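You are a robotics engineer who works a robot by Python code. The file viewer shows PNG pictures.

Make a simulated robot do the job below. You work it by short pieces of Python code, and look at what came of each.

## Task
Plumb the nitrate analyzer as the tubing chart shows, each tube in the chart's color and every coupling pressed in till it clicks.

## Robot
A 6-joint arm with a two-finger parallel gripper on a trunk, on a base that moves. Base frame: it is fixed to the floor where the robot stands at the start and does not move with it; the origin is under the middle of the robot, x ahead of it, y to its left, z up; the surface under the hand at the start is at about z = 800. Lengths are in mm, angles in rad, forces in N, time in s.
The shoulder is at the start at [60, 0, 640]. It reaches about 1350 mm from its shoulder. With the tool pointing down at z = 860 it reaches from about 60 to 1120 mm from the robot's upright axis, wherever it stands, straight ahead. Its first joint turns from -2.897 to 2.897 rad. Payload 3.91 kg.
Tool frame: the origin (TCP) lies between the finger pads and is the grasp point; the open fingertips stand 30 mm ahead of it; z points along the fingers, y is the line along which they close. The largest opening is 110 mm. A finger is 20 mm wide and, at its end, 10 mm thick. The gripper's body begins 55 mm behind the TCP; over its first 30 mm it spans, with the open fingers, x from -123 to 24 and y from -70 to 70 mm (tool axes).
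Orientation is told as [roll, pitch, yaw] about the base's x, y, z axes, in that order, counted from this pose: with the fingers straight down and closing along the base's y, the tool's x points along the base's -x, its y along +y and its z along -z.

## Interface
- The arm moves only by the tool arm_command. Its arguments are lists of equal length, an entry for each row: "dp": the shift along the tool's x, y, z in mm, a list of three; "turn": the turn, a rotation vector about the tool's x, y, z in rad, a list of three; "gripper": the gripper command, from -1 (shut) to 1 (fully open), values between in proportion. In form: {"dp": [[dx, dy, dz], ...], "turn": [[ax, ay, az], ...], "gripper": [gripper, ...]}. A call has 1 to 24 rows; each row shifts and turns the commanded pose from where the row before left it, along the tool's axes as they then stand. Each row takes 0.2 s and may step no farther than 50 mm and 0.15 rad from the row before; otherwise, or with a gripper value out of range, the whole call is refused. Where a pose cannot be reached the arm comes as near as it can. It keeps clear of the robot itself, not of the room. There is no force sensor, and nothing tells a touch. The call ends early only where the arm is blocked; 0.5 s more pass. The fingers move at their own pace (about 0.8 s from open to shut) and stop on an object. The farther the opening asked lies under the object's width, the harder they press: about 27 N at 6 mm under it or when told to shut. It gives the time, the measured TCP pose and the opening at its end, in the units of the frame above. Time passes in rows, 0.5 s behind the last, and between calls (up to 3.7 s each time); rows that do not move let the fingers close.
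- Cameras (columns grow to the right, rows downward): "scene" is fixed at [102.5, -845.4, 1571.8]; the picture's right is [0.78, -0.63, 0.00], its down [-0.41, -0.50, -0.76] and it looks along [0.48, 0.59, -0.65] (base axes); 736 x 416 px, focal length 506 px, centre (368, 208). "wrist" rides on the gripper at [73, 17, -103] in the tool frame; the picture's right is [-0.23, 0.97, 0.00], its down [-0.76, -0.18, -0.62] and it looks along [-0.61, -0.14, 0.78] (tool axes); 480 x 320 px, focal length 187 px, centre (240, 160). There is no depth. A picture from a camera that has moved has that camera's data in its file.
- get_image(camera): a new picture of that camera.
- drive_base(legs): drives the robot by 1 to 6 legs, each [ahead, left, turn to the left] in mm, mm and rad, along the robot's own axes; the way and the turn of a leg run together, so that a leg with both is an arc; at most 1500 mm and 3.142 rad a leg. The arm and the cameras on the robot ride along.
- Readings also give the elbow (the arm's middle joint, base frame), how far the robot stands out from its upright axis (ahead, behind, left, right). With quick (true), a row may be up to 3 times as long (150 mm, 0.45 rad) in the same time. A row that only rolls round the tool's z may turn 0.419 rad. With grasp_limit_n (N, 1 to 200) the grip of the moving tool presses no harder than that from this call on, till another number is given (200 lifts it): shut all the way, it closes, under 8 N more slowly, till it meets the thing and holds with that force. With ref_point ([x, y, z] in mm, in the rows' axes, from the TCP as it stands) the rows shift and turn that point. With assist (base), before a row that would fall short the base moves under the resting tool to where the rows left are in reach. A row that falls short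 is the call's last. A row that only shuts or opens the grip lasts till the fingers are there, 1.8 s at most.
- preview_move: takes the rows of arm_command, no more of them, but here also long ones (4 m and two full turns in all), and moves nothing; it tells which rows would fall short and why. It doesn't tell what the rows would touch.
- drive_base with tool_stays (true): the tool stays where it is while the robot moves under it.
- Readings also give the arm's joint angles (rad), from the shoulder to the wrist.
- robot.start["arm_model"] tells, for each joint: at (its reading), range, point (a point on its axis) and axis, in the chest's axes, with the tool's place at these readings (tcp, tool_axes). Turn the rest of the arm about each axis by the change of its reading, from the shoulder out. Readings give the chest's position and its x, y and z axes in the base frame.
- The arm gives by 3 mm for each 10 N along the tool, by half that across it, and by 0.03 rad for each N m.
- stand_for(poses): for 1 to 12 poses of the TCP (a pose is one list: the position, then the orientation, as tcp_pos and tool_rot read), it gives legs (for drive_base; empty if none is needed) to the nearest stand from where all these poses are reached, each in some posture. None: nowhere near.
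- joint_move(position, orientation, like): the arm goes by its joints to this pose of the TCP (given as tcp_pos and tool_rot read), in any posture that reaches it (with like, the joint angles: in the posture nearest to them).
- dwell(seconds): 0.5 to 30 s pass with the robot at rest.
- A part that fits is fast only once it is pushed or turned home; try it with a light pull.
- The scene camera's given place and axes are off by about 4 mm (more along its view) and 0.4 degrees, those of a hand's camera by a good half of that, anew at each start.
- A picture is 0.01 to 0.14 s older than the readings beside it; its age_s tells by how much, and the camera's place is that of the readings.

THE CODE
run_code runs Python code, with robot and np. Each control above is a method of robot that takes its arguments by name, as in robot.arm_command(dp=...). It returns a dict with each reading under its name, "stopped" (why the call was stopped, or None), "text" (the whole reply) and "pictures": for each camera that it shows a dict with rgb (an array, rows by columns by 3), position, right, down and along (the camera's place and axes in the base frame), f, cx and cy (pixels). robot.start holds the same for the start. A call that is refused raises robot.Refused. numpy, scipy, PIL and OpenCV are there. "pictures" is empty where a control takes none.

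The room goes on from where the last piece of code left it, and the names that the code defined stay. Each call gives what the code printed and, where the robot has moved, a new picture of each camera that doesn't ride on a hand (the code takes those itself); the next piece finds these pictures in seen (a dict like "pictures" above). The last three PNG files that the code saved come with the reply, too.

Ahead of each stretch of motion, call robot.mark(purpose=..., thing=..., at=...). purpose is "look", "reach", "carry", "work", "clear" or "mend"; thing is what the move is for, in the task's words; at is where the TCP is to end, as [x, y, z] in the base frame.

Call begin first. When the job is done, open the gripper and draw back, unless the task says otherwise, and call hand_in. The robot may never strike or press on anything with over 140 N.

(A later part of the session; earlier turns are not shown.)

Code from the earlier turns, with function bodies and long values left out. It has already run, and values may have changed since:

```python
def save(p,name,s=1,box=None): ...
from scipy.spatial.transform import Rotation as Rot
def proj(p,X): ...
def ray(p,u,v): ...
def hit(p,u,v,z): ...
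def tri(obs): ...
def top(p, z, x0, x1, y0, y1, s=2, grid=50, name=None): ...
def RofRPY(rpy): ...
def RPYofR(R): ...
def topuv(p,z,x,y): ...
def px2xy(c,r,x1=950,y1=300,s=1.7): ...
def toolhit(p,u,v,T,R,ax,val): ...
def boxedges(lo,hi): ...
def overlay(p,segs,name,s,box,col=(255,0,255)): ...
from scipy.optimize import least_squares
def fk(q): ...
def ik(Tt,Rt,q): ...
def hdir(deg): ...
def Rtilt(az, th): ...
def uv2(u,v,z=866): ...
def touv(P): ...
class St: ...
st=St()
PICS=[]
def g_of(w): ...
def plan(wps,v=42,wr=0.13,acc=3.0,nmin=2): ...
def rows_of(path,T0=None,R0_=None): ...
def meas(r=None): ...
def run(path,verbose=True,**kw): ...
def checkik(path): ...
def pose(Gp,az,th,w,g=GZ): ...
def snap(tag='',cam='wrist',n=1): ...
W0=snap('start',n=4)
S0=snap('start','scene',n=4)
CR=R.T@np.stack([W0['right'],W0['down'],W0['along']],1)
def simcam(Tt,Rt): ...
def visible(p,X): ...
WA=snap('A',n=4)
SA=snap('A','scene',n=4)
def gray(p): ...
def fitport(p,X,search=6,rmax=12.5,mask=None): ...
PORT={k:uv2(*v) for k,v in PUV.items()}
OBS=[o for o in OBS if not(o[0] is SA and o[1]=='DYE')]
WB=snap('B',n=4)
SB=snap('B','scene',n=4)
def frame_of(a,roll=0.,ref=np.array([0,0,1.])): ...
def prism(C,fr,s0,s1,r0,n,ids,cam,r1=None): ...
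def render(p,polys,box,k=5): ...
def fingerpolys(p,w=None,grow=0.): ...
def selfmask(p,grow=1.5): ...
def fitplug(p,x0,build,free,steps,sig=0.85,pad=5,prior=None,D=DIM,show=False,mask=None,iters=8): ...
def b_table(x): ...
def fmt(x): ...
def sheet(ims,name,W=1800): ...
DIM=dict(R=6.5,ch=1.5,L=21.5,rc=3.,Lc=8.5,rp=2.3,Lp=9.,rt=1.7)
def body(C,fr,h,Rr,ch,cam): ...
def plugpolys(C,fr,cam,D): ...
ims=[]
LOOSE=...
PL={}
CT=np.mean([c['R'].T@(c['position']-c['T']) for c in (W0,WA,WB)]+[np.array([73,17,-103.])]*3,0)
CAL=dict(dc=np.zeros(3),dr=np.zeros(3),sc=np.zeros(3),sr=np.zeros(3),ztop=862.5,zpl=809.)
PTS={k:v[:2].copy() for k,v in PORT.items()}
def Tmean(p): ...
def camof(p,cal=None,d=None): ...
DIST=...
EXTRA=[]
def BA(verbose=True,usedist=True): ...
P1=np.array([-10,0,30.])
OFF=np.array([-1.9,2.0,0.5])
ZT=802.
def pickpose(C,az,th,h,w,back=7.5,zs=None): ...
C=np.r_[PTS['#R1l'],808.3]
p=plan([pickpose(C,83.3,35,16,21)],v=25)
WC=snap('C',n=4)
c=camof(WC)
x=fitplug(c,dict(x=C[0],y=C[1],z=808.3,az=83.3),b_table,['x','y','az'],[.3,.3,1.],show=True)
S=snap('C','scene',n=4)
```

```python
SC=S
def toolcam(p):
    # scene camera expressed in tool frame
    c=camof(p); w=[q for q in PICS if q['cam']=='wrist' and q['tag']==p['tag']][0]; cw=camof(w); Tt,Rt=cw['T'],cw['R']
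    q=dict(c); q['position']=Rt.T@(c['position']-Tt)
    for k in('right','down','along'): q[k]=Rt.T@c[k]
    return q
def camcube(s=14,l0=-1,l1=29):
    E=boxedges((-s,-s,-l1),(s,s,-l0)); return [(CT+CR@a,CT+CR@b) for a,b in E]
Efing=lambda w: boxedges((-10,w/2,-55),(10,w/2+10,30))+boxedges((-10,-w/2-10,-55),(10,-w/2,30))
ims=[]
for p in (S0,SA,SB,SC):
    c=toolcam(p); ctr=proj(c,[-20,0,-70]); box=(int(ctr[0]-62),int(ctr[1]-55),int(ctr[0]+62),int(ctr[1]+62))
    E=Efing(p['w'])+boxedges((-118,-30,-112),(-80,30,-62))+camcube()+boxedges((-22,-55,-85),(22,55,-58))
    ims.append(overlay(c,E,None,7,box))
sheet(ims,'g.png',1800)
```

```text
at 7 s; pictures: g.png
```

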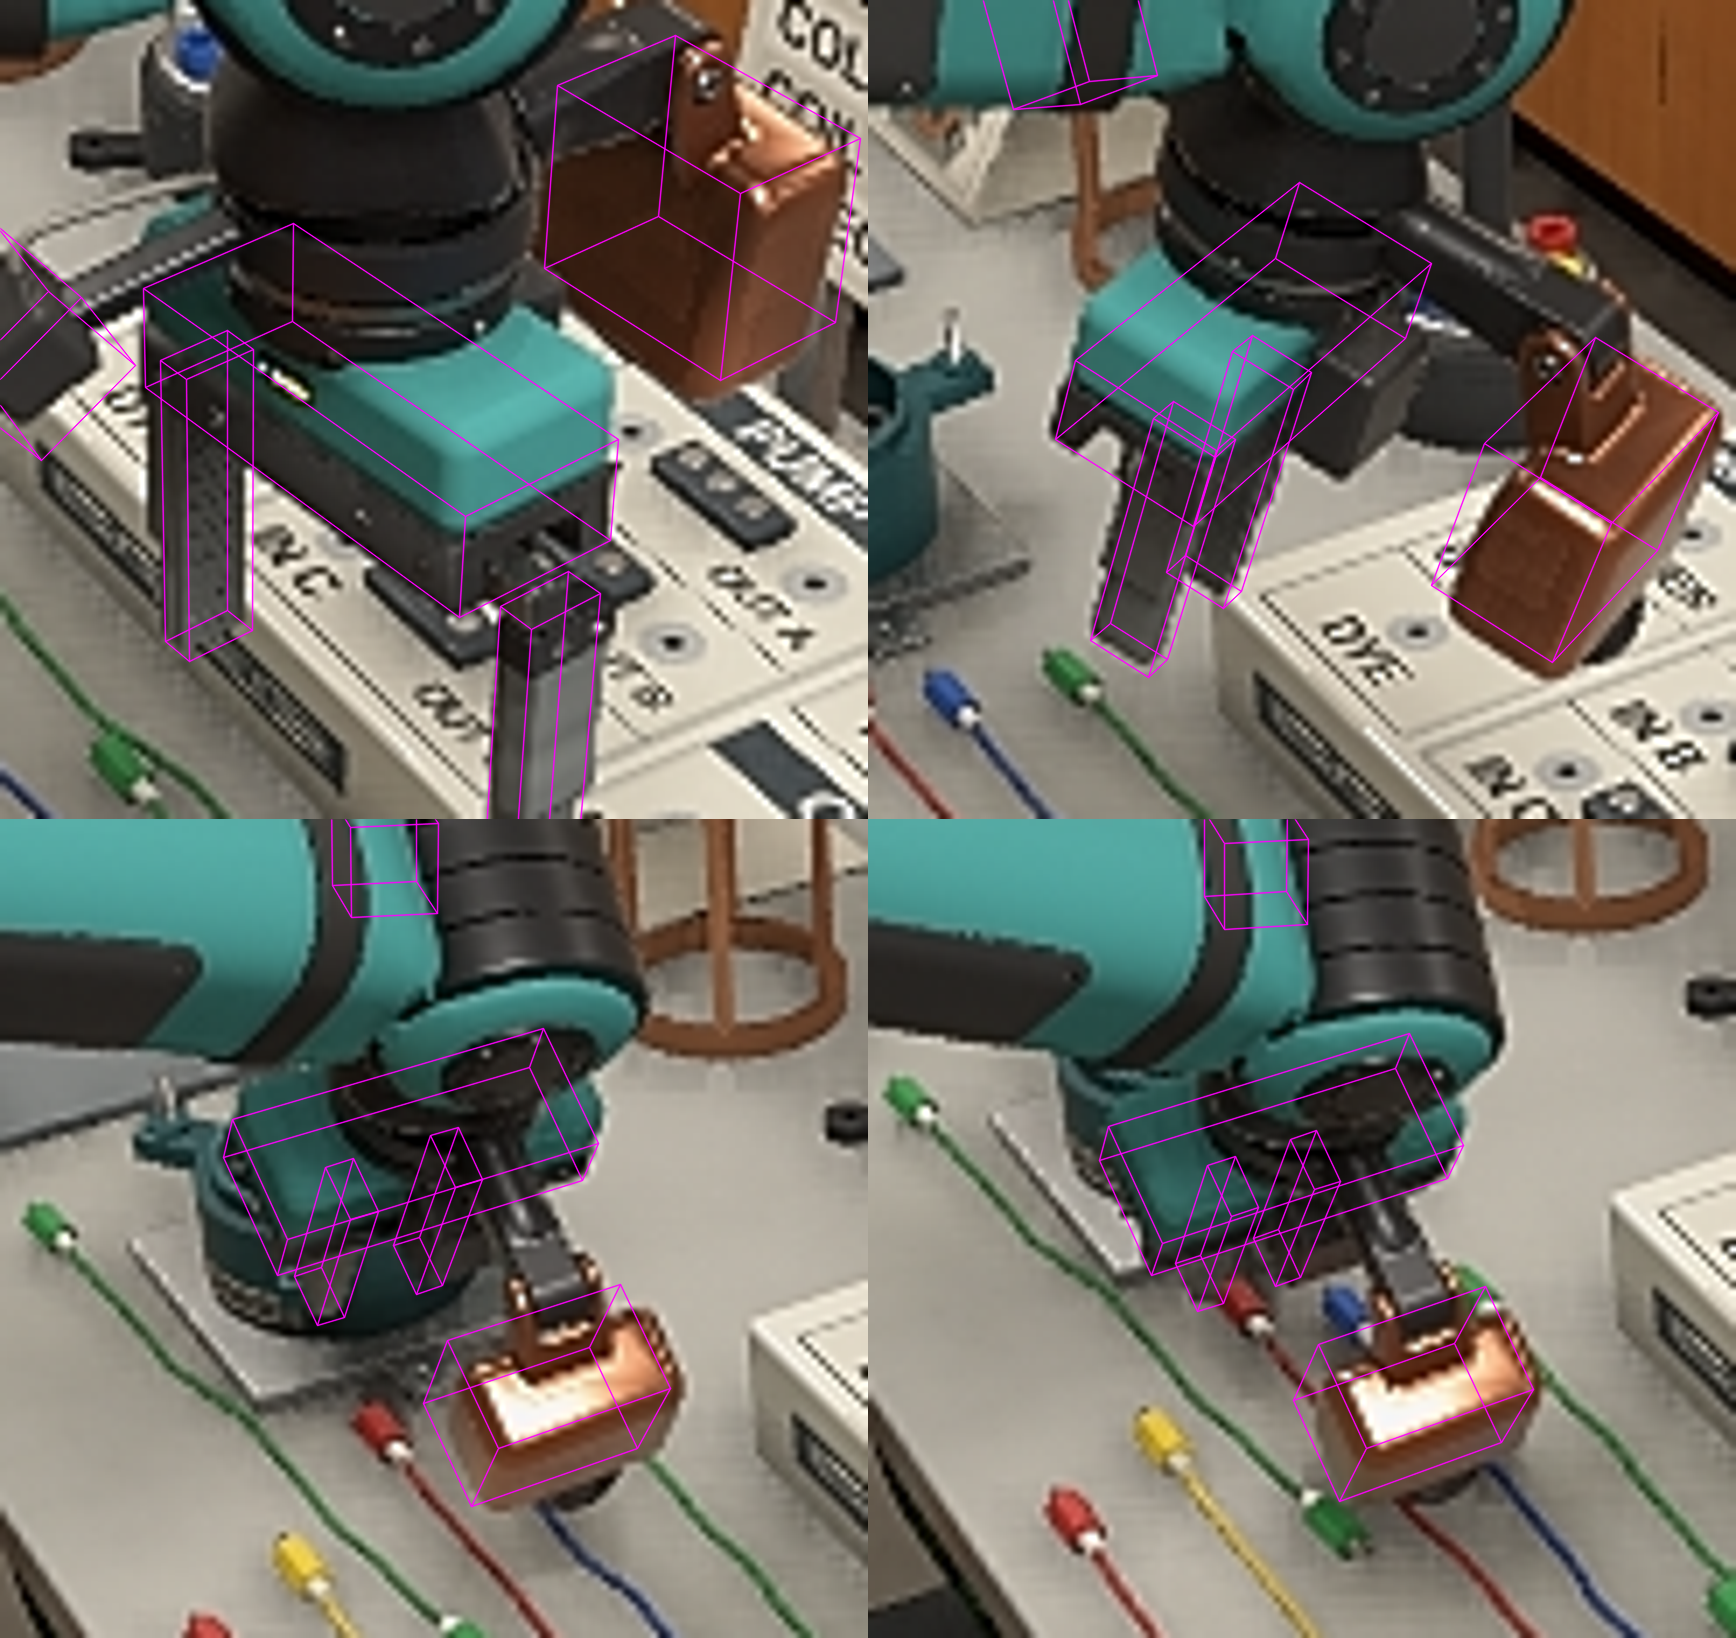

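```python
ims=[]
for p in (S0,SA,SB,SC):
    c=toolcam(p); ctr=proj(c,[-103,4,-70]); box=(int(ctr[0]-25),int(ctr[1]-25),int(ctr[0]+25),int(ctr[1]+25)); print(box)
    im=overlay(c,[],None,16,box); im=(255*(im/255.)**0.7).astype(np.uint8); ims.append(im)
sheet(ims,'g.png',1800)
```

```text
(404, 111, 454, 161)
(356, 120, 406, 170)
(276, 139, 326, 189)
(277, 156, 327, 206)
at 7 s; pictures: g.png
```

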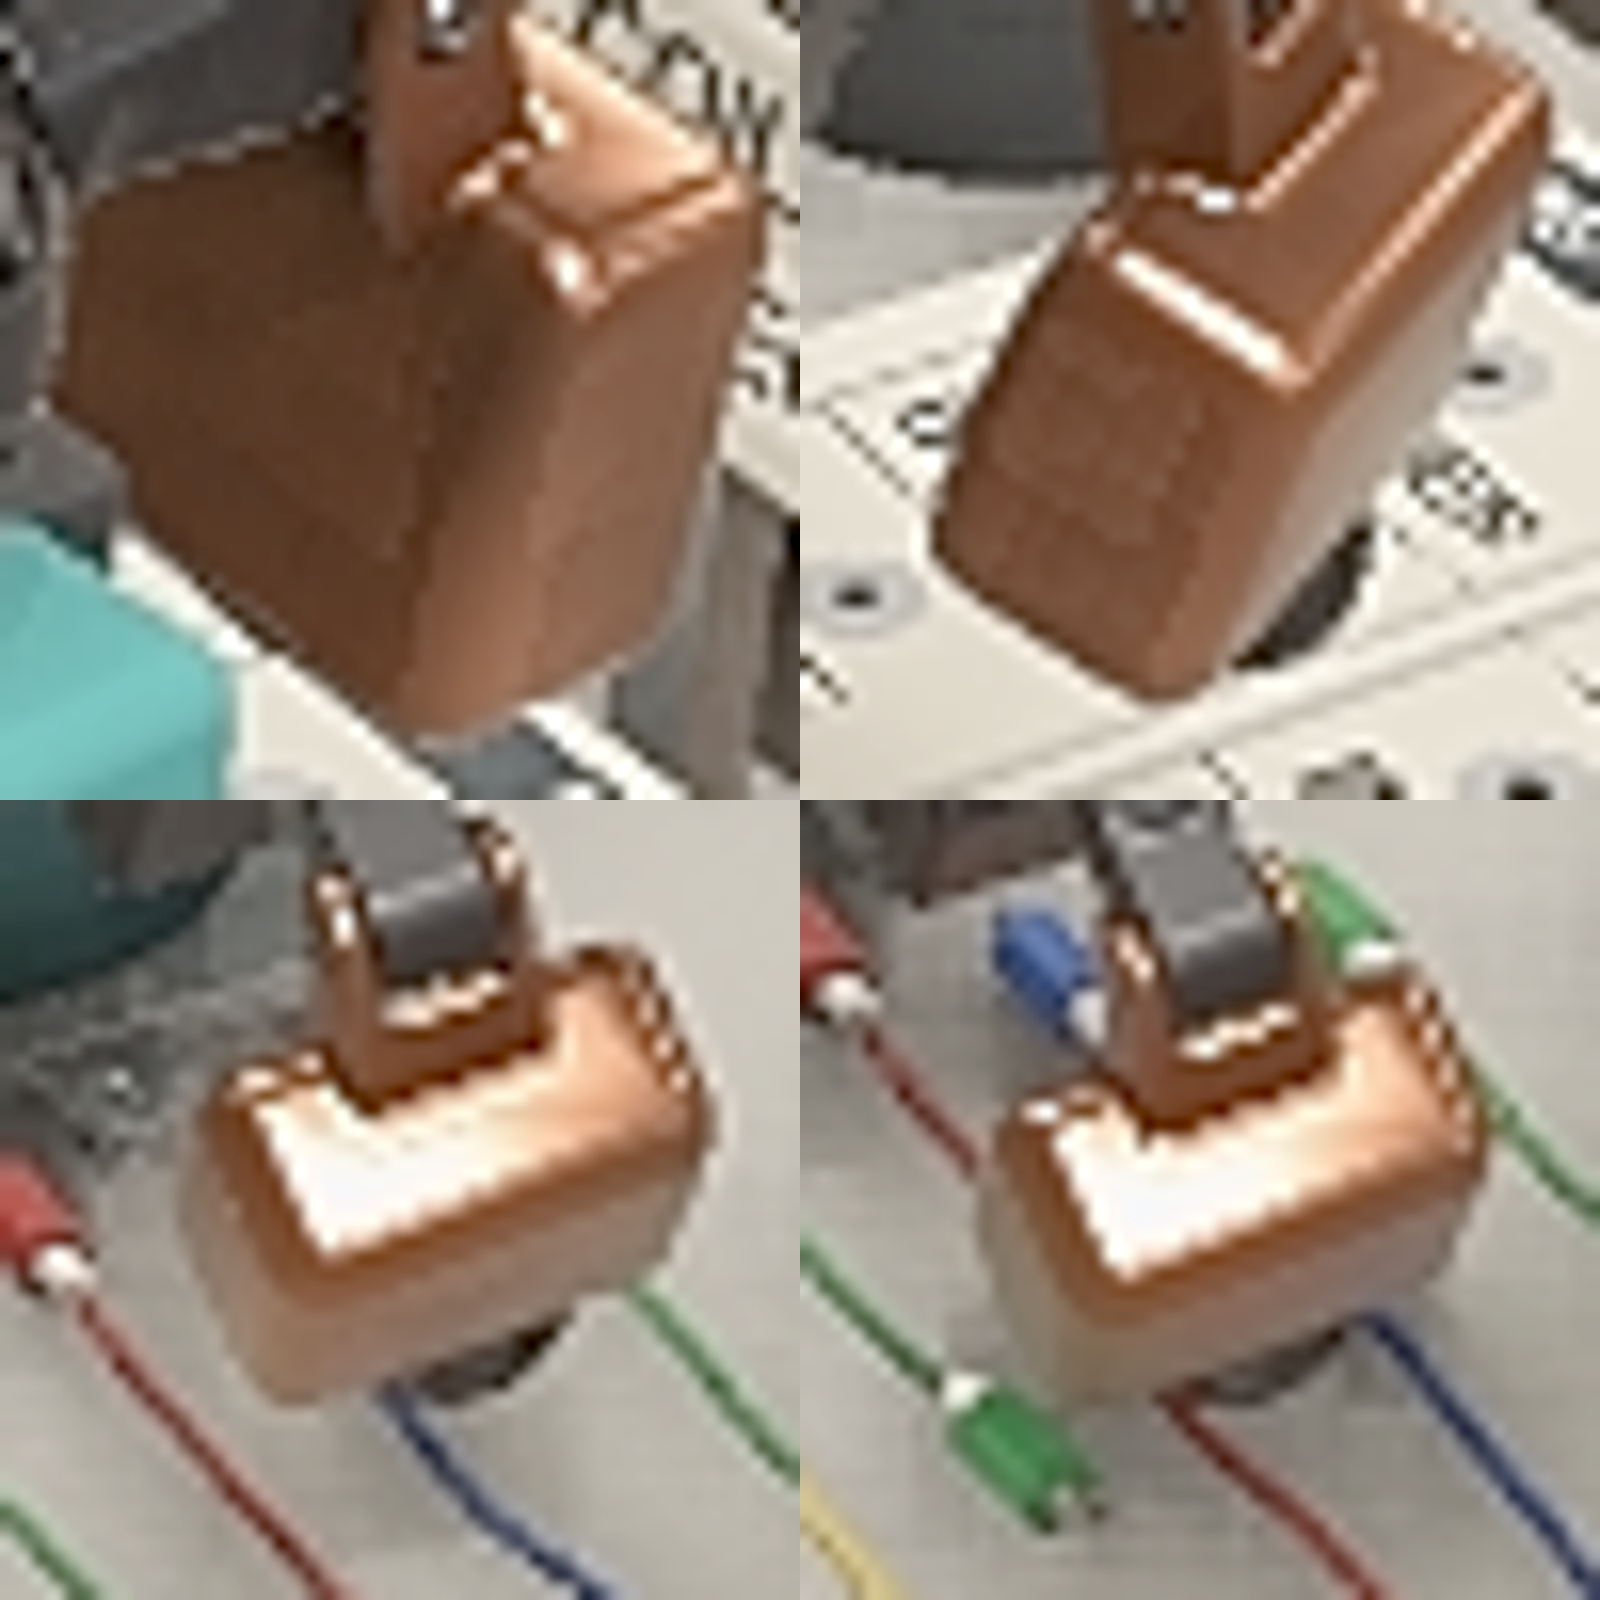

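```python
c0,cA,cB,cC=[toolcam(p) for p in (S0,SA,SB,SC)]
print('stub',tri([(cA,389.1,159.4),(cB,306.6,175.9),(cC,306.7,193.2)]))
print('bot outer',tri([(c0,444.6,151.),(cA,379.1,163.75),(cB,294.1,176.8)]))
print('bot inner',tri([(c0,430.25,156.9),(cA,364.4,154.4),(cB,287.6,165.9)]))
print('top outer',tri([(c0,404+755/16,111+200/16),(cA,356+500/16,120+390/16),(cB,276+310/16,139+500/16)]))
print('top outer +y',tri([(cA,356+745/16,120+95/16),(cB,276+710/16,139+310/16)]))
rim=[(cA,356+(x-800)/16,120+y/16) for x,y in ((1260,668),(1300,655),(1340,620),(1368,570),(1372,535))]+[(cB,276+x/16,139+(y-800)/16) for x,y in ((420,1395),(460,1402),(505,1385),(545,1352))]
for z in (-60,-55,-50,-45,-40):
    print(z,[hit(c,u,v,z)[:2].round().tolist() for c,u,v in rim])
c=c0; ctr=proj(c,CT); box=(int(ctr[0]-25),int(ctr[1]-28),int(ctr[0]+20),int(ctr[1]+17))
overlay(c,camcube(12,0,24),'g.png',18,box)
```

```text
stub (array([-124.873,   11.259,  -42.98 ]), [array([0., 0.]), array([-0.3,  0.2]), array([ 0.2, -0.3])])
bot outer (array([-117.66 ,  -18.275,  -46.815]), [array([-0.5, -0.4]), array([0.1, 0.2]), array([-0.3,  0.1])])
bot inner (array([-86.005, -19.074, -47.341]), [array([0.7, 0.4]), array([0.5, 0.6]), array([ 0.2, -1.1])])
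top outer (array([-119.525,  -25.281, -101.993]), [array([0.4, 0.1]), array([0.2, 0.5]), array([ 0.2, -0.8])])
top outer +y (array([-116.32 ,   36.068, -107.609]), [array([-0.3, -0.3]), array([0.1, 0.3])])
-60 [[-126.0, -20.0], [-128.0, -14.0], [-129.0, -5.0], [-127.0, 5.0], [-125.0, 10.0], [-127.0, -4.0], [-130.0, 1.0], [-129.0, 9.0], [-127.0, 16.0]]
-55 [[-125.0, -14.0], [-127.0, -9.0], [-128.0, 0.0], [-126.0, 10.0], [-124.0, 16.0], [-125.0, -2.0], [-128.0, 3.0], [-128.0, 10.0], [-125.0, 18.0]]
-50 [[-123.0, -9.0], [-126.0, -3.0], [-127.0, 6.0], [-125.0, 16.0], [-122.0, 22.0], [-124.0, -0.0], [-127.0, 5.0], [-126.0, 12.0], [-124.0, 20.0]]
-45 [[-122.0, -3.0], [-125.0, 3.0], [-125.0, 12.0], [-124.0, 22.0], [-121.0, 27.0], [-122.0, 1.0], [-125.0, 7.0], [-125.0, 14.0], [-122.0, 22.0]]
-40 [[-121.0, 2.0], [-123.0, 8.0], [-124.0, 17.0], [-122.0, 27.0], [-120.0, 33.0], [-121.0, 3.0], [-124.0, 8.0], [-124.0, 16.0], [-121.0, 23.0]]
at 7 s; pictures: g.png
```

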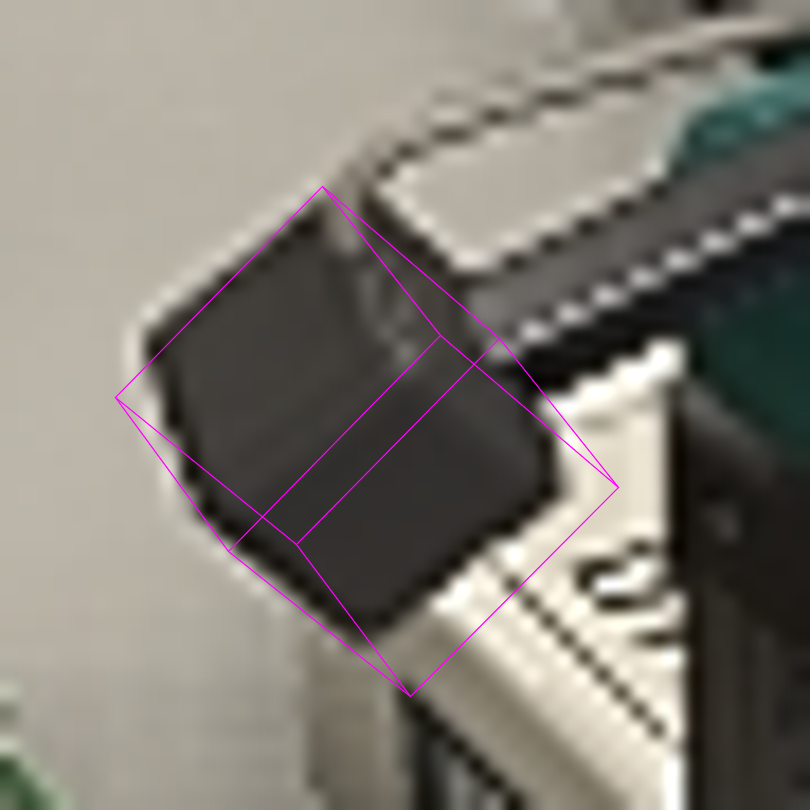

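```python
OFF=Tmean(WC)-st.T; OFF[2]=1.9
C=np.array([x['x'],x['y'],808.3])
p=plan([pickpose(C,83.5,29,-1,21,back=8.5)],v=10,wr=0.05); checkik(p); run(p)
WD=snap('D',n=4); c=camof(WD)
x=fitplug(c,dict(x=C[0],y=C[1],z=808.3,az=83.3),b_table,['x','y','az'],[.3,.3,1.],show=True); print(fmt(x))
save(WD,'w.png',8,(170,70,330,200))
print(Tmean(WD)-st.T, c['T']+c['R']@P1)
S=snap('D','scene',n=4); save(S,'s.png',7,(230,80,400,220))
```

```text
rows 5 max joint step 0.04 min j5 1.08 ok [-0.   -0.05  2.12  0.58  1.08  1.4 ]
t 8.4 rows 5 tcp [589.1 101.2 833.7] err [-3.   1.   3.5] rot err [ 0.003  0.003 -0.002] w 20.6 
{'x': 589.89, 'y': 116.54, 'z': 808.3, 'az': 82.64, 'rms': 8.74, 'sd': [0.05, 0.06, 0.2]}
[-3.124  1.321  3.235] [589.5   107.342 802.352]
at 8 s; pictures: scene, w.png, s.png
```

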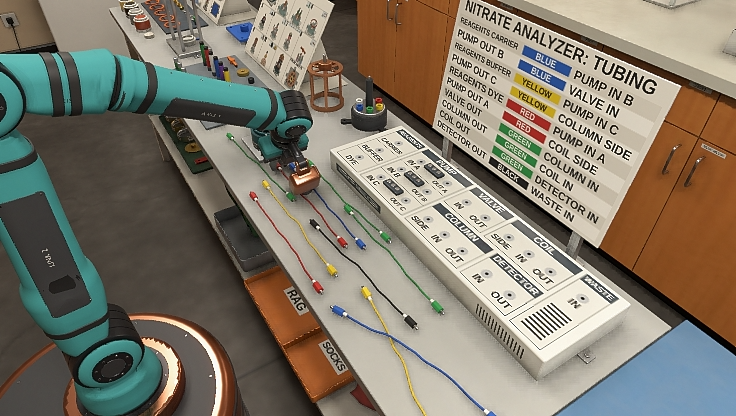

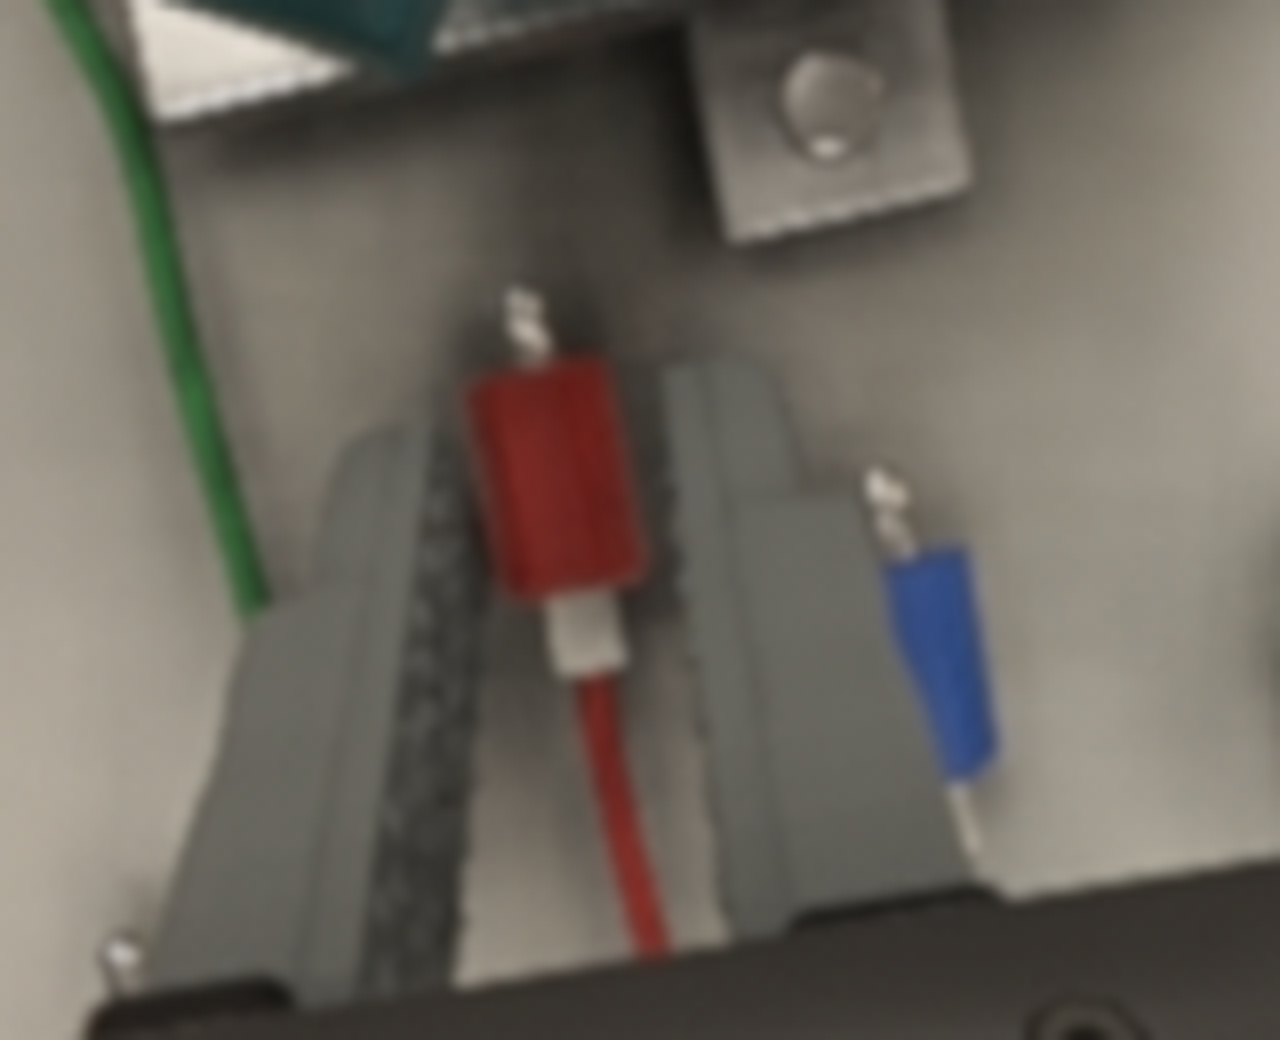

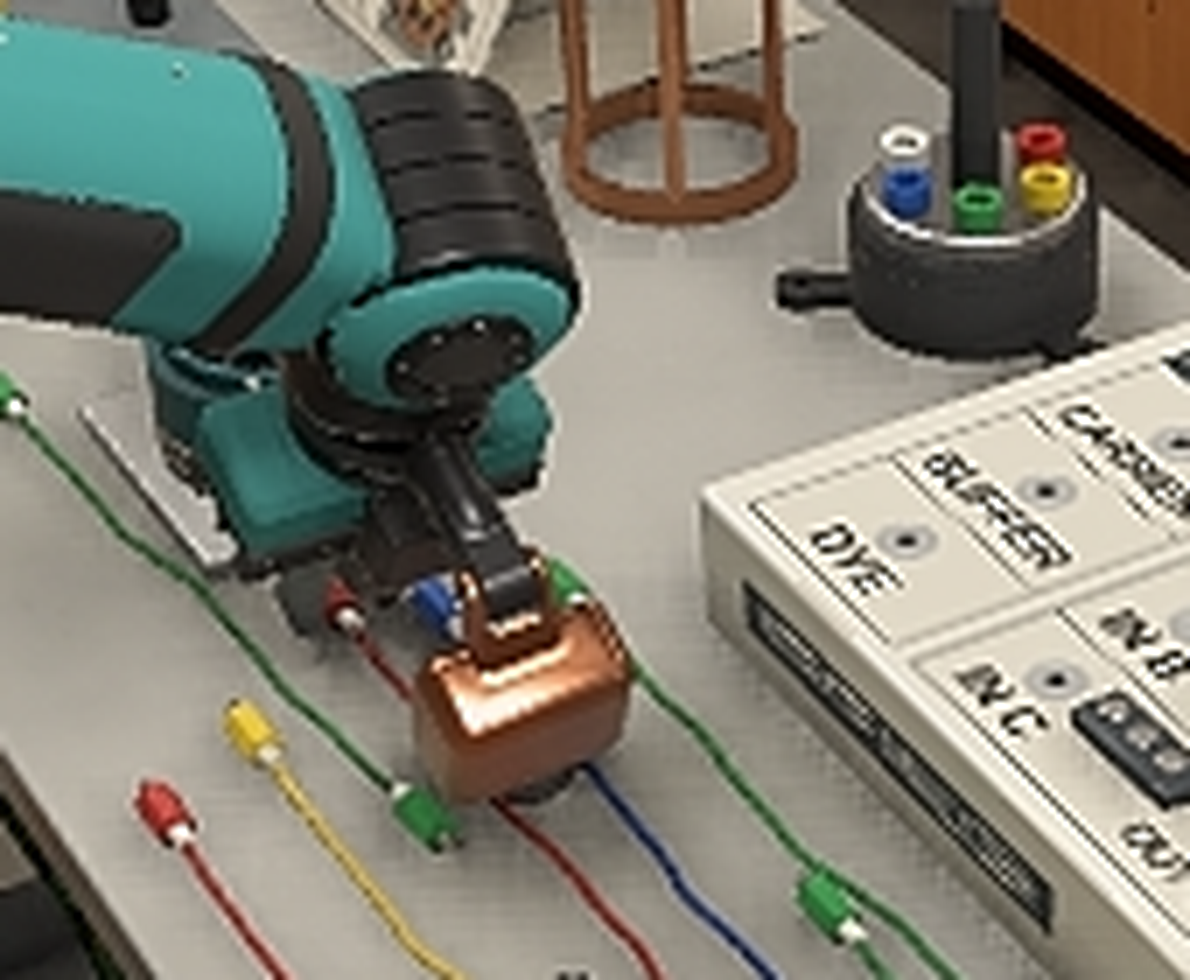

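```python
run([(st.T,st.R,0.)])
WE=snap('E',n=4); c=camof(WE)
x=fitplug(c,dict(x=C[0],y=C[1],z=808.3,az=83.3),b_table,['x','y','az'],[.3,.3,1.],show=True); print(fmt(x))
save(WE,'w.png',10,(190,90,300,180))
print(Tmean(WE)-st.T, c['T']+c['R']@P1)
```

```text
t 9.0 rows 1 tcp [589.3 101.1 833.6] err [-2.8  0.9  3.4] rot err [ 0.003  0.003 -0.004] w 14.1 
{'x': 591.69, 'y': 116.51, 'z': 808.3, 'az': 79.34, 'rms': 8.88, 'sd': [0.06, 0.07, 0.22]}
[-2.885  1.24   3.135] [589.75  107.261 802.252]
at 9 s; pictures: scene, w.png
```

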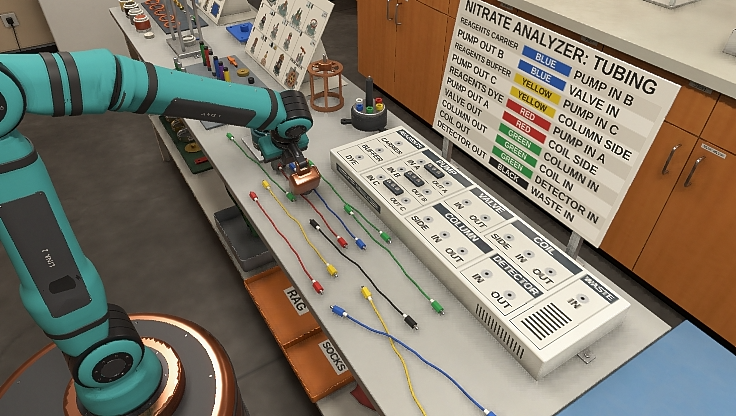

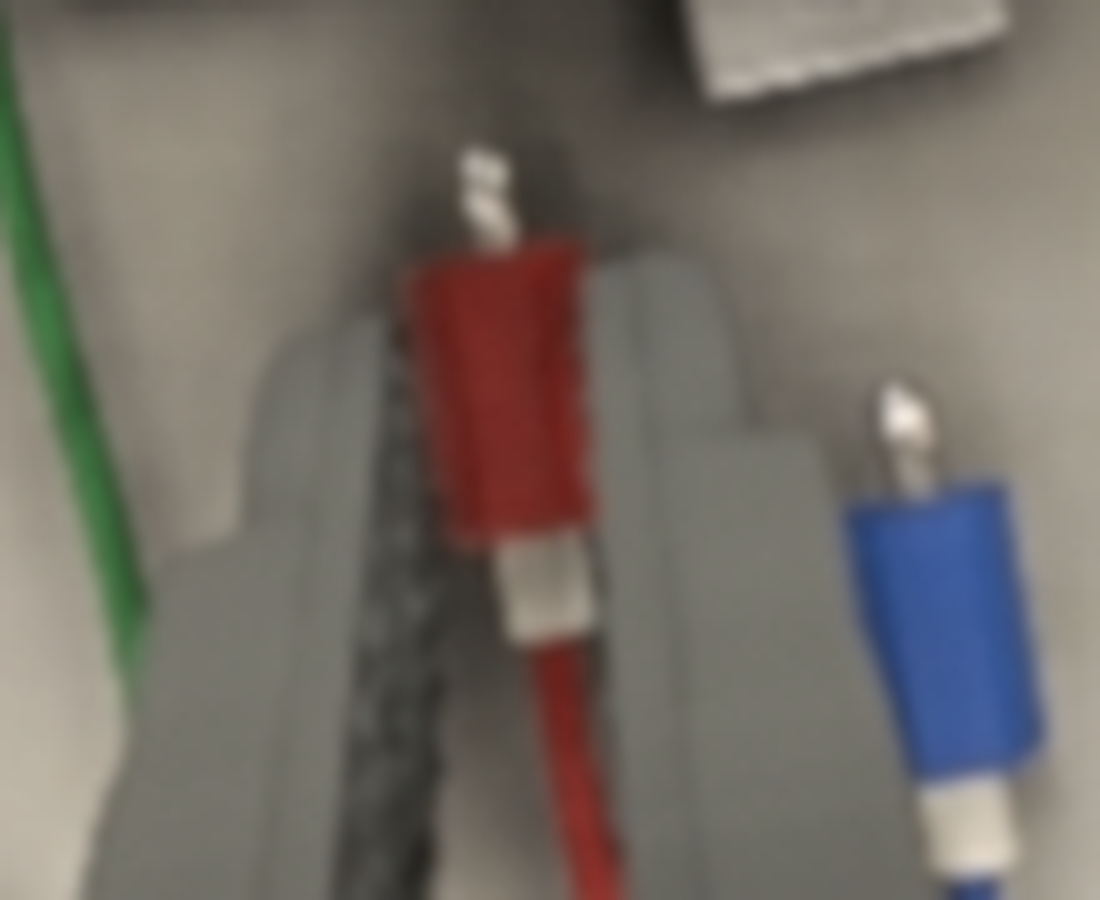

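```python
def boxpts(lo,hi,step=8):
    g=[np.linspace(l,h,max(2,int(np.ceil((h-l)/step))+1)) for l,h in zip(lo,hi)]
    P=np.stack(np.meshgrid(*g,indexing='ij'),-1).reshape(-1,3)
    return P[(np.isclose(P,lo)|np.isclose(P,hi)).any(1)]
def cylpts(c,r,z0,z1,n=16,step=12):
    an=np.arange(n)*2*np.pi/n
    return np.array([[c[0]+r*np.cos(a),c[1]+r*np.sin(a),z] for a in an for z in np.linspace(z0,z1,int(abs(z1-z0)/step)+2)])
sph=np.random.RandomState(0).randn(300,3); sph/=np.linalg.norm(sph,axis=1)[:,None]
HP={'body':boxpts((-24,-57,-100),(24,57,-55)),'motor':boxpts((-50,-18,-105),(-24,18,-62)),
    'copper':np.r_[boxpts((-120,-32,-110),(-84,36,-55)),cylpts((-107,5),17,-55,-48)],
    'cam':np.r_[CT+boxpts((-12,-12,-24),(12,12,0),6)@CR.T,boxpts((25,8,-135),(80,24,-118))],
    'wrist':np.r_[cylpts((0,0),42,-100,-170),sph*68+[0,0,-205]]}
def fingpts(w): return np.concatenate([boxpts((-10,w/2,8),(10,w/2+10,30),5),boxpts((-10,w/2,-55),(10,w/2+15,8),7),boxpts((-10,-w/2-10,8),(10,-w/2,30),5),boxpts((-10,-w/2-15,-55),(10,-w/2,8),7)])
def sdbox(Q,lo,hi):
    d=np.maximum(np.array(lo)-Q,Q-np.array(hi)); return np.linalg.norm(np.maximum(d,0),axis=1)+np.minimum(d.max(1),0)
def sdcyl(P,c,r,z1):
    d=np.c_[np.linalg.norm(P[:,:2]-np.array(c[:2]),axis=1)-r,P[:,2]-z1]; return np.linalg.norm(np.maximum(d,0),axis=1)+np.minimum(d.max(1),0)
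# analyzer frame from the fitted ports
AU=np.r_[PTS['DOUT']-PTS['CSIDE'],0]; AU/=np.linalg.norm(AU); AV=np.array([-AU[1],AU[0],0]); AO=np.r_[PTS['DYE'],0]-55*AU-47*AV
print({k:touv(v).round(1).tolist() for k,v in PORT.items()}, np.degrees(np.arctan2(AV[1],AV[0])))
cs=camof(SB)
for k,(c_,r_,z) in {'FL':(521,598,862.5),'BL':(808,503,862.5),'holder base':(678,497,802),'holder rim':(678,430,850),'post top':(678,308,940),'cage base':(510,408,806),'chartBL':(932,510,920),'blockC near':(790,778,862.5),'blockC far top':(760,715,870)}.items():
    X=hit(cs,200+c_/4,r_/4,z); print(k,X.round(),touv(X).round())
for k,(c_,r_,z) in {'FR':(1355,907,862.5),'BR':(1576,762,862.5),'FRfoot':(1345,950,802),'chart_br':(1497,620,920),'chart_tr':(1703,215,1240),'tableBR':(1678,822,802)}.items():
    X=hit(cs,c_/2.5,r_/2.5,z); print(k,X.round(),touv(X).round())
```

```text
{'CARRIER': [54.8, 162.8], 'BUFFER': [54.9, 105.0], 'DYE': [55.0, 47.0], 'INA': [149.5, 163.4], 'INB': [149.7, 105.3], 'INC': [149.7, 47.2], 'OUTA': [249.5, 162.9], 'OUTB': [249.7, 105.0], 'OUTC': [249.7, 46.8], 'VIN': [324.6, 156.1], 'VOUT': [384.6, 156.1], 'CSIDE': [324.6, 51.1], 'CIN': [379.6, 51.1], 'COUT': [434.6, 51.1], 'KSIDE': [454.5, 156.2], 'KIN': [509.5, 156.1], 'KOUT': [564.5, 156.1], 'DIN': [504.6, 51.1], 'DOUT': [564.6, 51.1], 'WIN': [639.6, 156.2]} -6.8581126140564255
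FL [694.  27. 862.] [-12.   3.]
BL [908.  -1. 862.] [-10. 219.]
holder base [909. 136. 802.] [-146.  203.]
holder rim [916. 145. 850.] [-156.  209.]
post top [921. 152. 940.] [-163.  213.]
cage base [886. 313. 806.] [-319.  160.]
chartBL [ 896. -123.  920.] [112. 222.]
blockC near [ 706. -211.  862.] [222.  43.]
blockC far top [ 725. -164.  870.] [174.  56.]
FR [ 604. -673.  862.] [693.  -3.]
BR [ 822. -700.  862.] [694. 216.]
FRfoot [ 614. -674.  802.] [693.   7.]
chart_br [ 840. -607.  920.] [600. 223.]
chart_tr [ 857. -619. 1240.] [609. 241.]
tableBR [ 889. -763.  802.] [749. 291.]
at 9 s; pictures: none, as the robot has not moved
```

```python
SEATED=[]
def obst(P):
    Q=np.c_[touv(P),P[:,2]]; zt=CAL['ztop']
    d={'table':np.where(Q[:,1]>-225,P[:,2]-ZT,np.hypot(Q[:,1]+225,np.maximum(P[:,2]-ZT,0))),'analyzer':sdbox(Q,(-11,0,700),(695,219,zt)),
       'blocks':np.min([sdbox(Q,(170,v-12,800),(229,v+12,zt+11)) for v in (47,105,163)],0),
       'chart':np.minimum(sdbox(Q,(105,220,915),(612,250,1260)),np.minimum(sdbox(Q,(135,219,800),(165,245,920)),sdbox(Q,(545,219,800),(580,245,920)))),
       'gearbox':np.minimum(sdcyl(P,(634,218),52,868),sdcyl(P,(587,163),13,890)),'holder':np.minimum(sdcyl(P,(912,138),58,875),sdcyl(P,(915,142),14,955))}
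    if SEATED: d['plugs']=np.min([sdcyl(P,PORT[k],9,zt+32) for k in SEATED],0)
    return d
def clear(path,lim=15,pr=True,skip=()):
    best={}
    for i,(Tk,Rk,w) in enumerate(path):
        parts=dict(HP); parts['fingers']=fingpts(max(w,13))
        for nm,Q in parts.items():
            for o,d in obst(Tk+OFF+Q@Rk.T).items():
                m=d.min()
                if m<best.get((nm,o),(1e9,))[0]: best[(nm,o)]=(m,i)
    out=sorted([(round(float(v[0]),1),k,v[1]) for k,v in best.items() if v[0]<lim and k not in skip])
    if pr: print('clear',out)
    return out
H=St()  # in-hand plug: centre c and axis a in the tool frame
def sethand(th,ahead,h=6.3):
    t=np.radians(th); H.th=th; H.a=np.array([np.cos(t),0,np.sin(t)]); H.dn=np.array([-np.sin(t),0,np.cos(t)]); H.c=P1+ahead*H.a-h*H.dn
def tip(): return H.c+H.a*20.
sethand(29,9.2)
def inspose(port,az,h,dxy=(0,0),w=0.,th=None):
    X=(PORT[port] if isinstance(port,str) else np.array(port))+[dxy[0],dxy[1],h]
    return pose(X-OFF,az,H.th-90 if th is None else th,w,tip())
T_,R_=st.T,st.R
wps=[(T_+[0,-3,35],R_,0.),pose([620,60,905],92,15,0),pose([685,-15,935],118,-22,0)]
p=plan(wps,v=35); checkik(p); clear(p[2:],40)
clear([inspose('DYE',135,-9)],40)
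robot.mark(purpose='carry',thing='red tube coupling to REAGENTS DYE',at=inspose('DYE',135,-9)[0].round().tolist())
run(p)
WF=snap('F',n=4); SF=snap('F','scene',n=4)
save(WF,'w.png',3.5); save(SF,'s.png',5,(220,60,480,300))
print(Tmean(WF)-st.T)
```

```text
rows 12 max joint step 0.13 min j5 1.09 ok [-0.1  -0.    1.81 -0.38  1.21  1.3 ]
clear [(38.8, ('fingers', 'gearbox'), 0)]
clear [(2.7, ('fingers', 'analyzer'), 0), (32.6, ('body', 'analyzer'), 0)]
t 12.0 rows 12 tcp [677.9  -4.6 958.4] err [-2.9  2.5  1.1] rot err [0.003 0.004 0.003] w 14.0 
[-2.669  2.278  0.907]
at 12 s; pictures: scene, w.png, s.png
```

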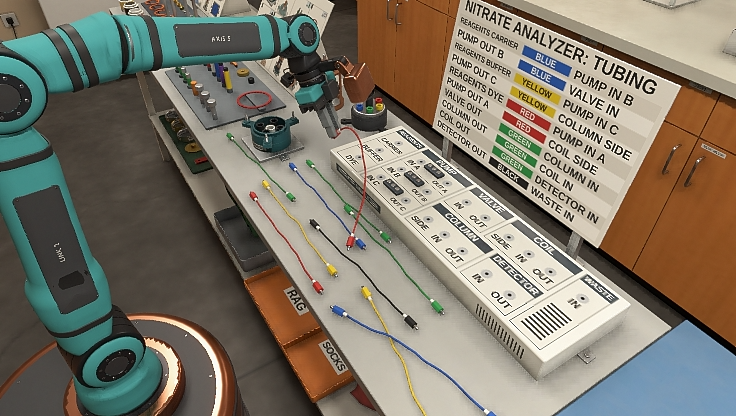

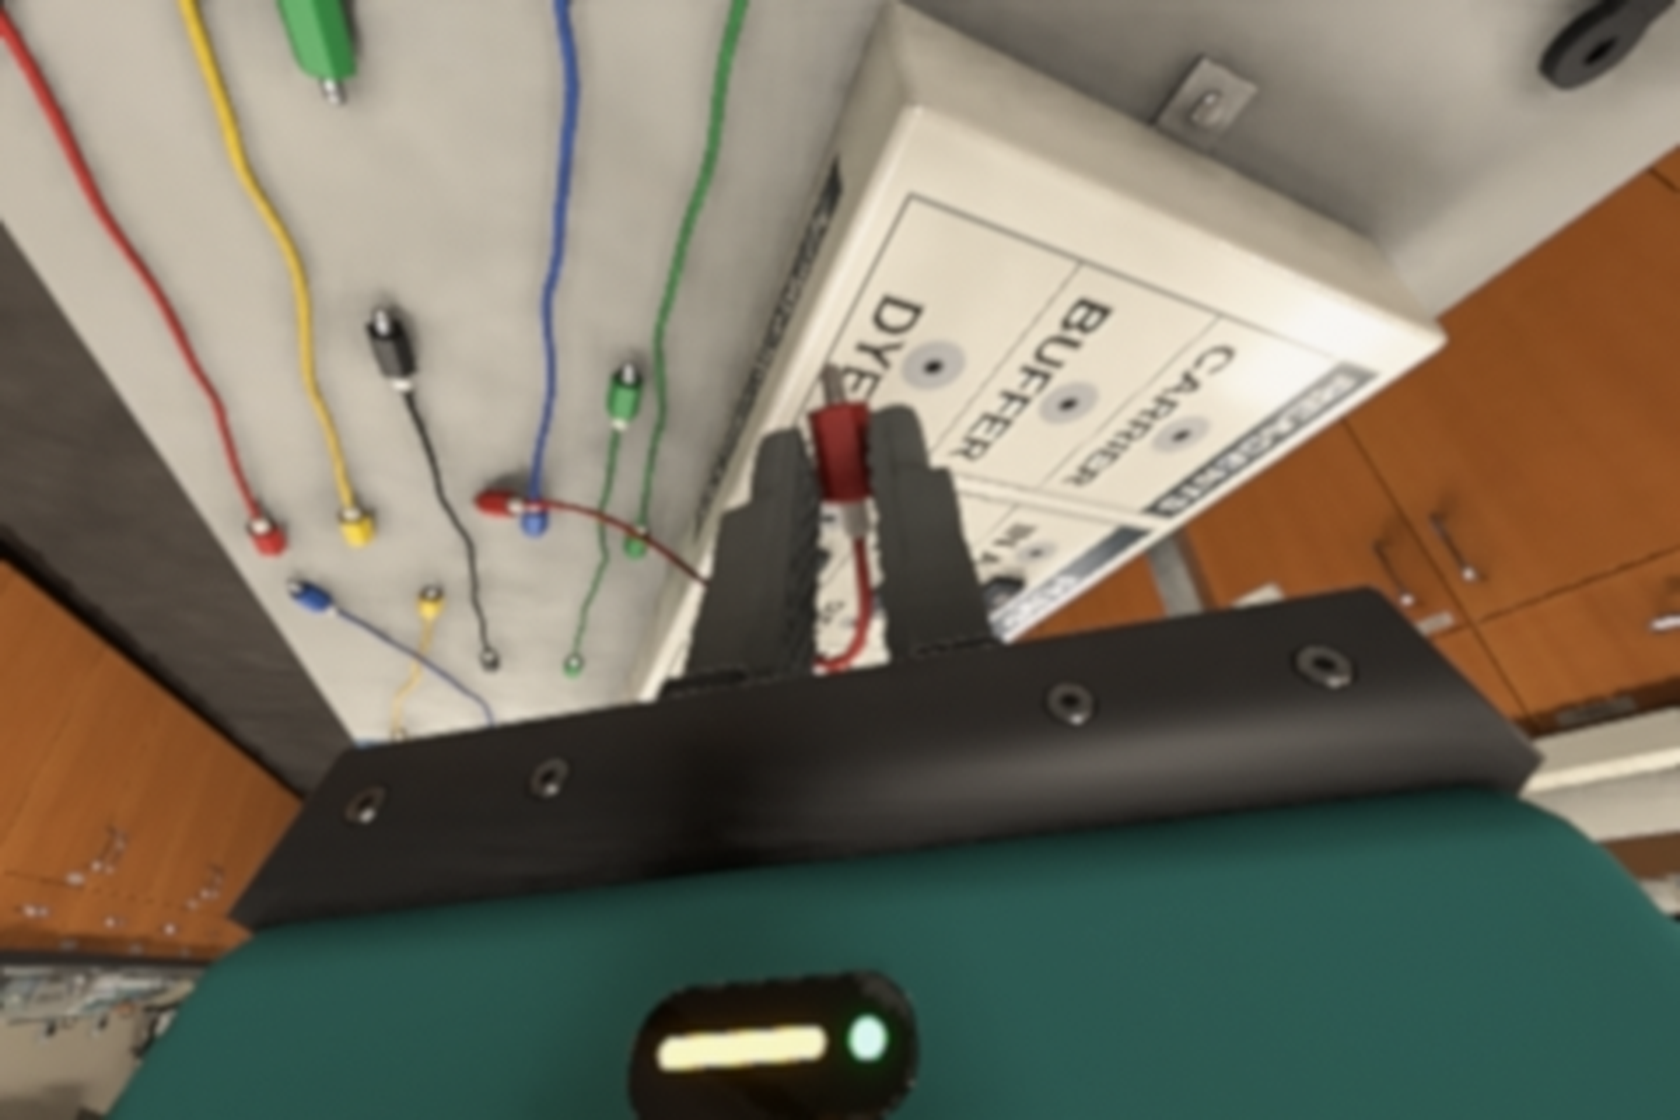

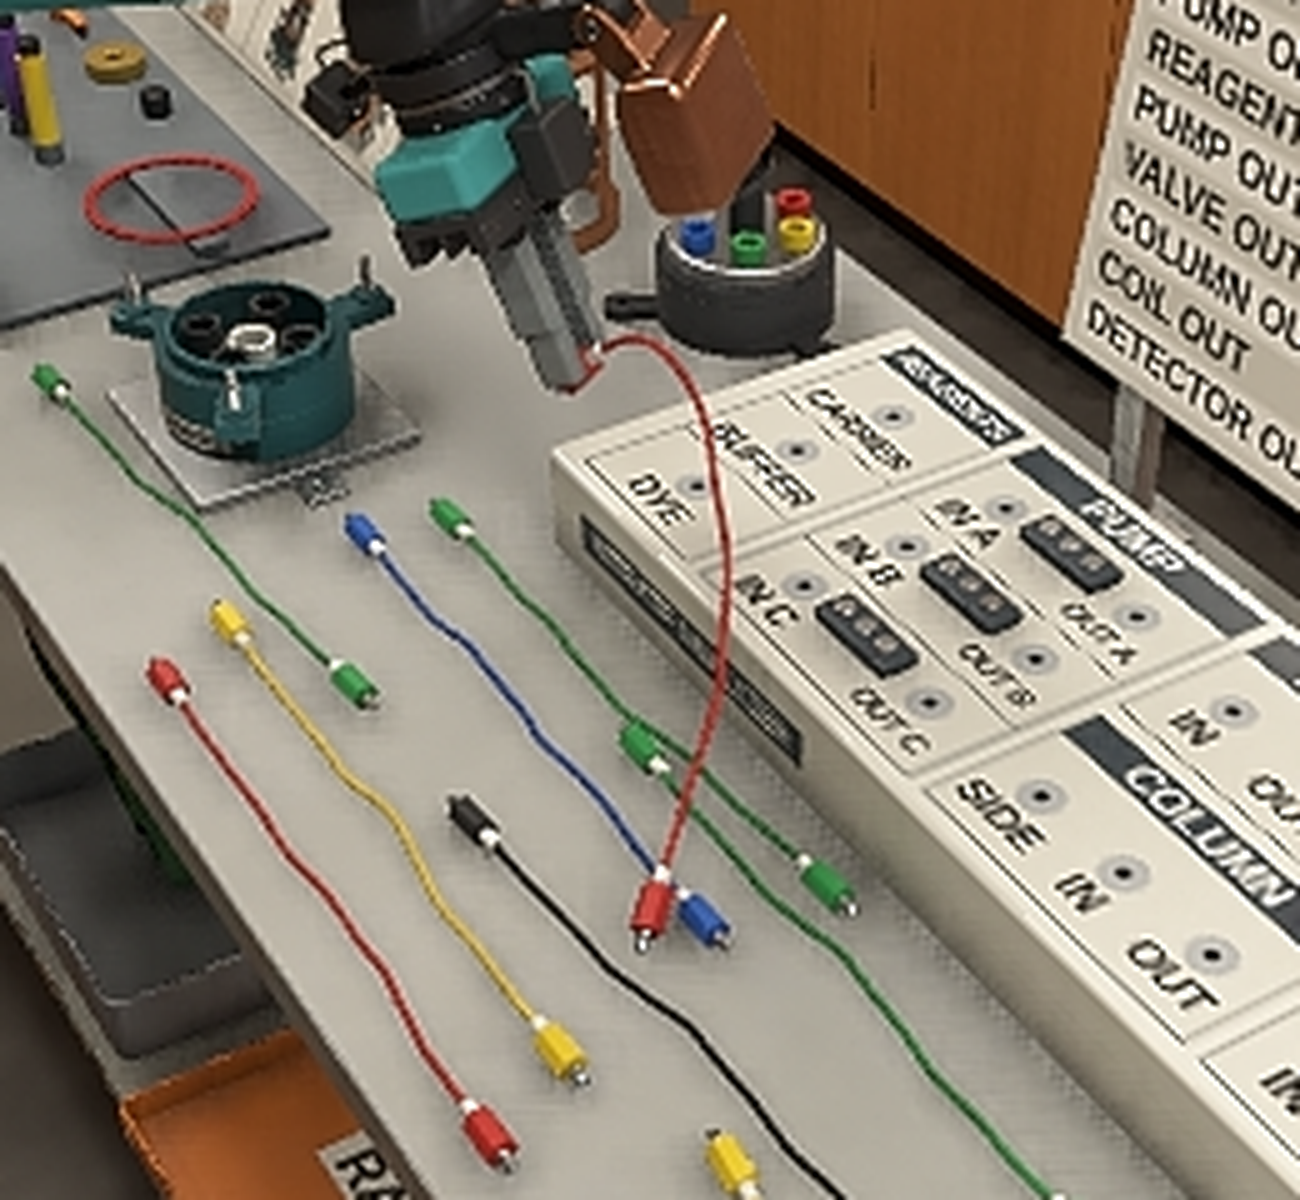

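```python
def addports(p,names=None,search=4,rmsmax=7,pr=True,w=1.):
    c=camof(p); sm=selfmask(c,3); out=[]
    for k in (names or PORT):
        X=PORT[k]
        if k in SEATED or (X-c['position'])@c['along']<20: continue
        ring=proj(c,X+12*np.array([[1,0,0],[0,1,0],[-1,0,0],[0,-1,0],[.7,.7,0],[-.7,.7,0],[.7,-.7,0],[-.7,-.7,0]]))
        if (ring<1).any() or (ring[:,0]>479).any() or (ring[:,1]>319).any() or sm[ring[:,1].astype(int),ring[:,0].astype(int)].any(): continue
        f=fitport(c,X,search=search)
        if f is None: continue
        e=f[0]-proj(c,X); ok=f[1]<rmsmax and f[2][2]<-10 and f[2][1]<-40 and f[2][0]>110 and np.abs(e).max()<3
        if pr: print(k,f[0].round(2),'e',e.round(2),'rms',round(f[1],1),f[2].round(),f[3][2:].round(1),ok)
        if ok: OBS.append((p,k,f[0],w)); out.append(k)
    return out
addports(WF)
for p_ in (WC,WD):
    c=camof(p_); xx=fitplug(c,dict(x=590.5,y=116.3,z=808.3,az=83.3),b_table,['x','y','az'],[.3,.3,1.]); OBS.append((p_,'#R1l',proj(c,[xx['x'],xx['y'],808.3]),0.5))
BA()
def toolview(p):
    # wrist picture with the camera given in the tool frame
    q=dict(p); q['position']=CT+CAL['dc']; M=Rot.from_rotvec(CAL['dr']).as_matrix()@CR; q['right'],q['down'],q['along']=M.T; q['T']=np.zeros(3); q['R']=np.eye(3); return q
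ims=[]
for p_ in (W0,WA,WC,WE,WF):
    c=toolview(p_); w=p_['w']
    for sg in(-1,1):
        ctr=proj(c,[0,sg*(w/2+4),26]); box=(int(ctr[0]-17),int(ctr[1]-20),int(ctr[0]+17),int(ctr[1]+20))
        E=boxedges((-10,sg*w/2,8),(10,sg*(w/2+10),30)); im=overlay(c,E,None,10,box); ims.append((255*(im/255.)**0.7).astype(np.uint8))
sheet(ims,'g.png',1400)
save(WF,'w.png',14,(205,95,285,175))
```

```text
CARRIER [337.34 124.55] e [ 0.42 -1.31] rms 3.0 [ 220. -103.  -29.] [ 3.2 10.8  0.6] True
BUFFER [305.23 115.52] e [ 0.56 -1.65] rms 2.1 [ 220. -123.  -34.] [ 3.  10.9  0.7] True
INA [295.9  158.11] e [-0.08 -0.76] rms 4.2 [210. -88. -28.] [ 3.2 10.3  0.6] True
{'dc': array([-0.119, -0.118,  2.098]), 'dr': array([0.   , 0.001, 0.001]), 'sc': array([ 2.432, -2.201, -2.449]), 'sr': array([-0.003,  0.   ,  0.002]), 'ztop': np.float64(860.1056), 'zpl': np.float64(806.2085)} sd [0.74  0.897 1.177 0.002 0.002 0.002 1.97  1.706 1.977 0.001 0.002 0.002 1.067 1.177] cost 35 65
F wrist 3 rms 0.06 [-0.1 -0.3  0.2 -0.1 -0.   0.6]
C wrist 1 rms 0.06 [-0.3  0.3  0.1  0.2  0.2  0.1]
D wrist 1 rms 0.07 [ 0.5  0.  -0.1  0.  -0.2 -0.1]
start scene 30 rms 0.22
at 12 s; pictures: g.png, w.png
```

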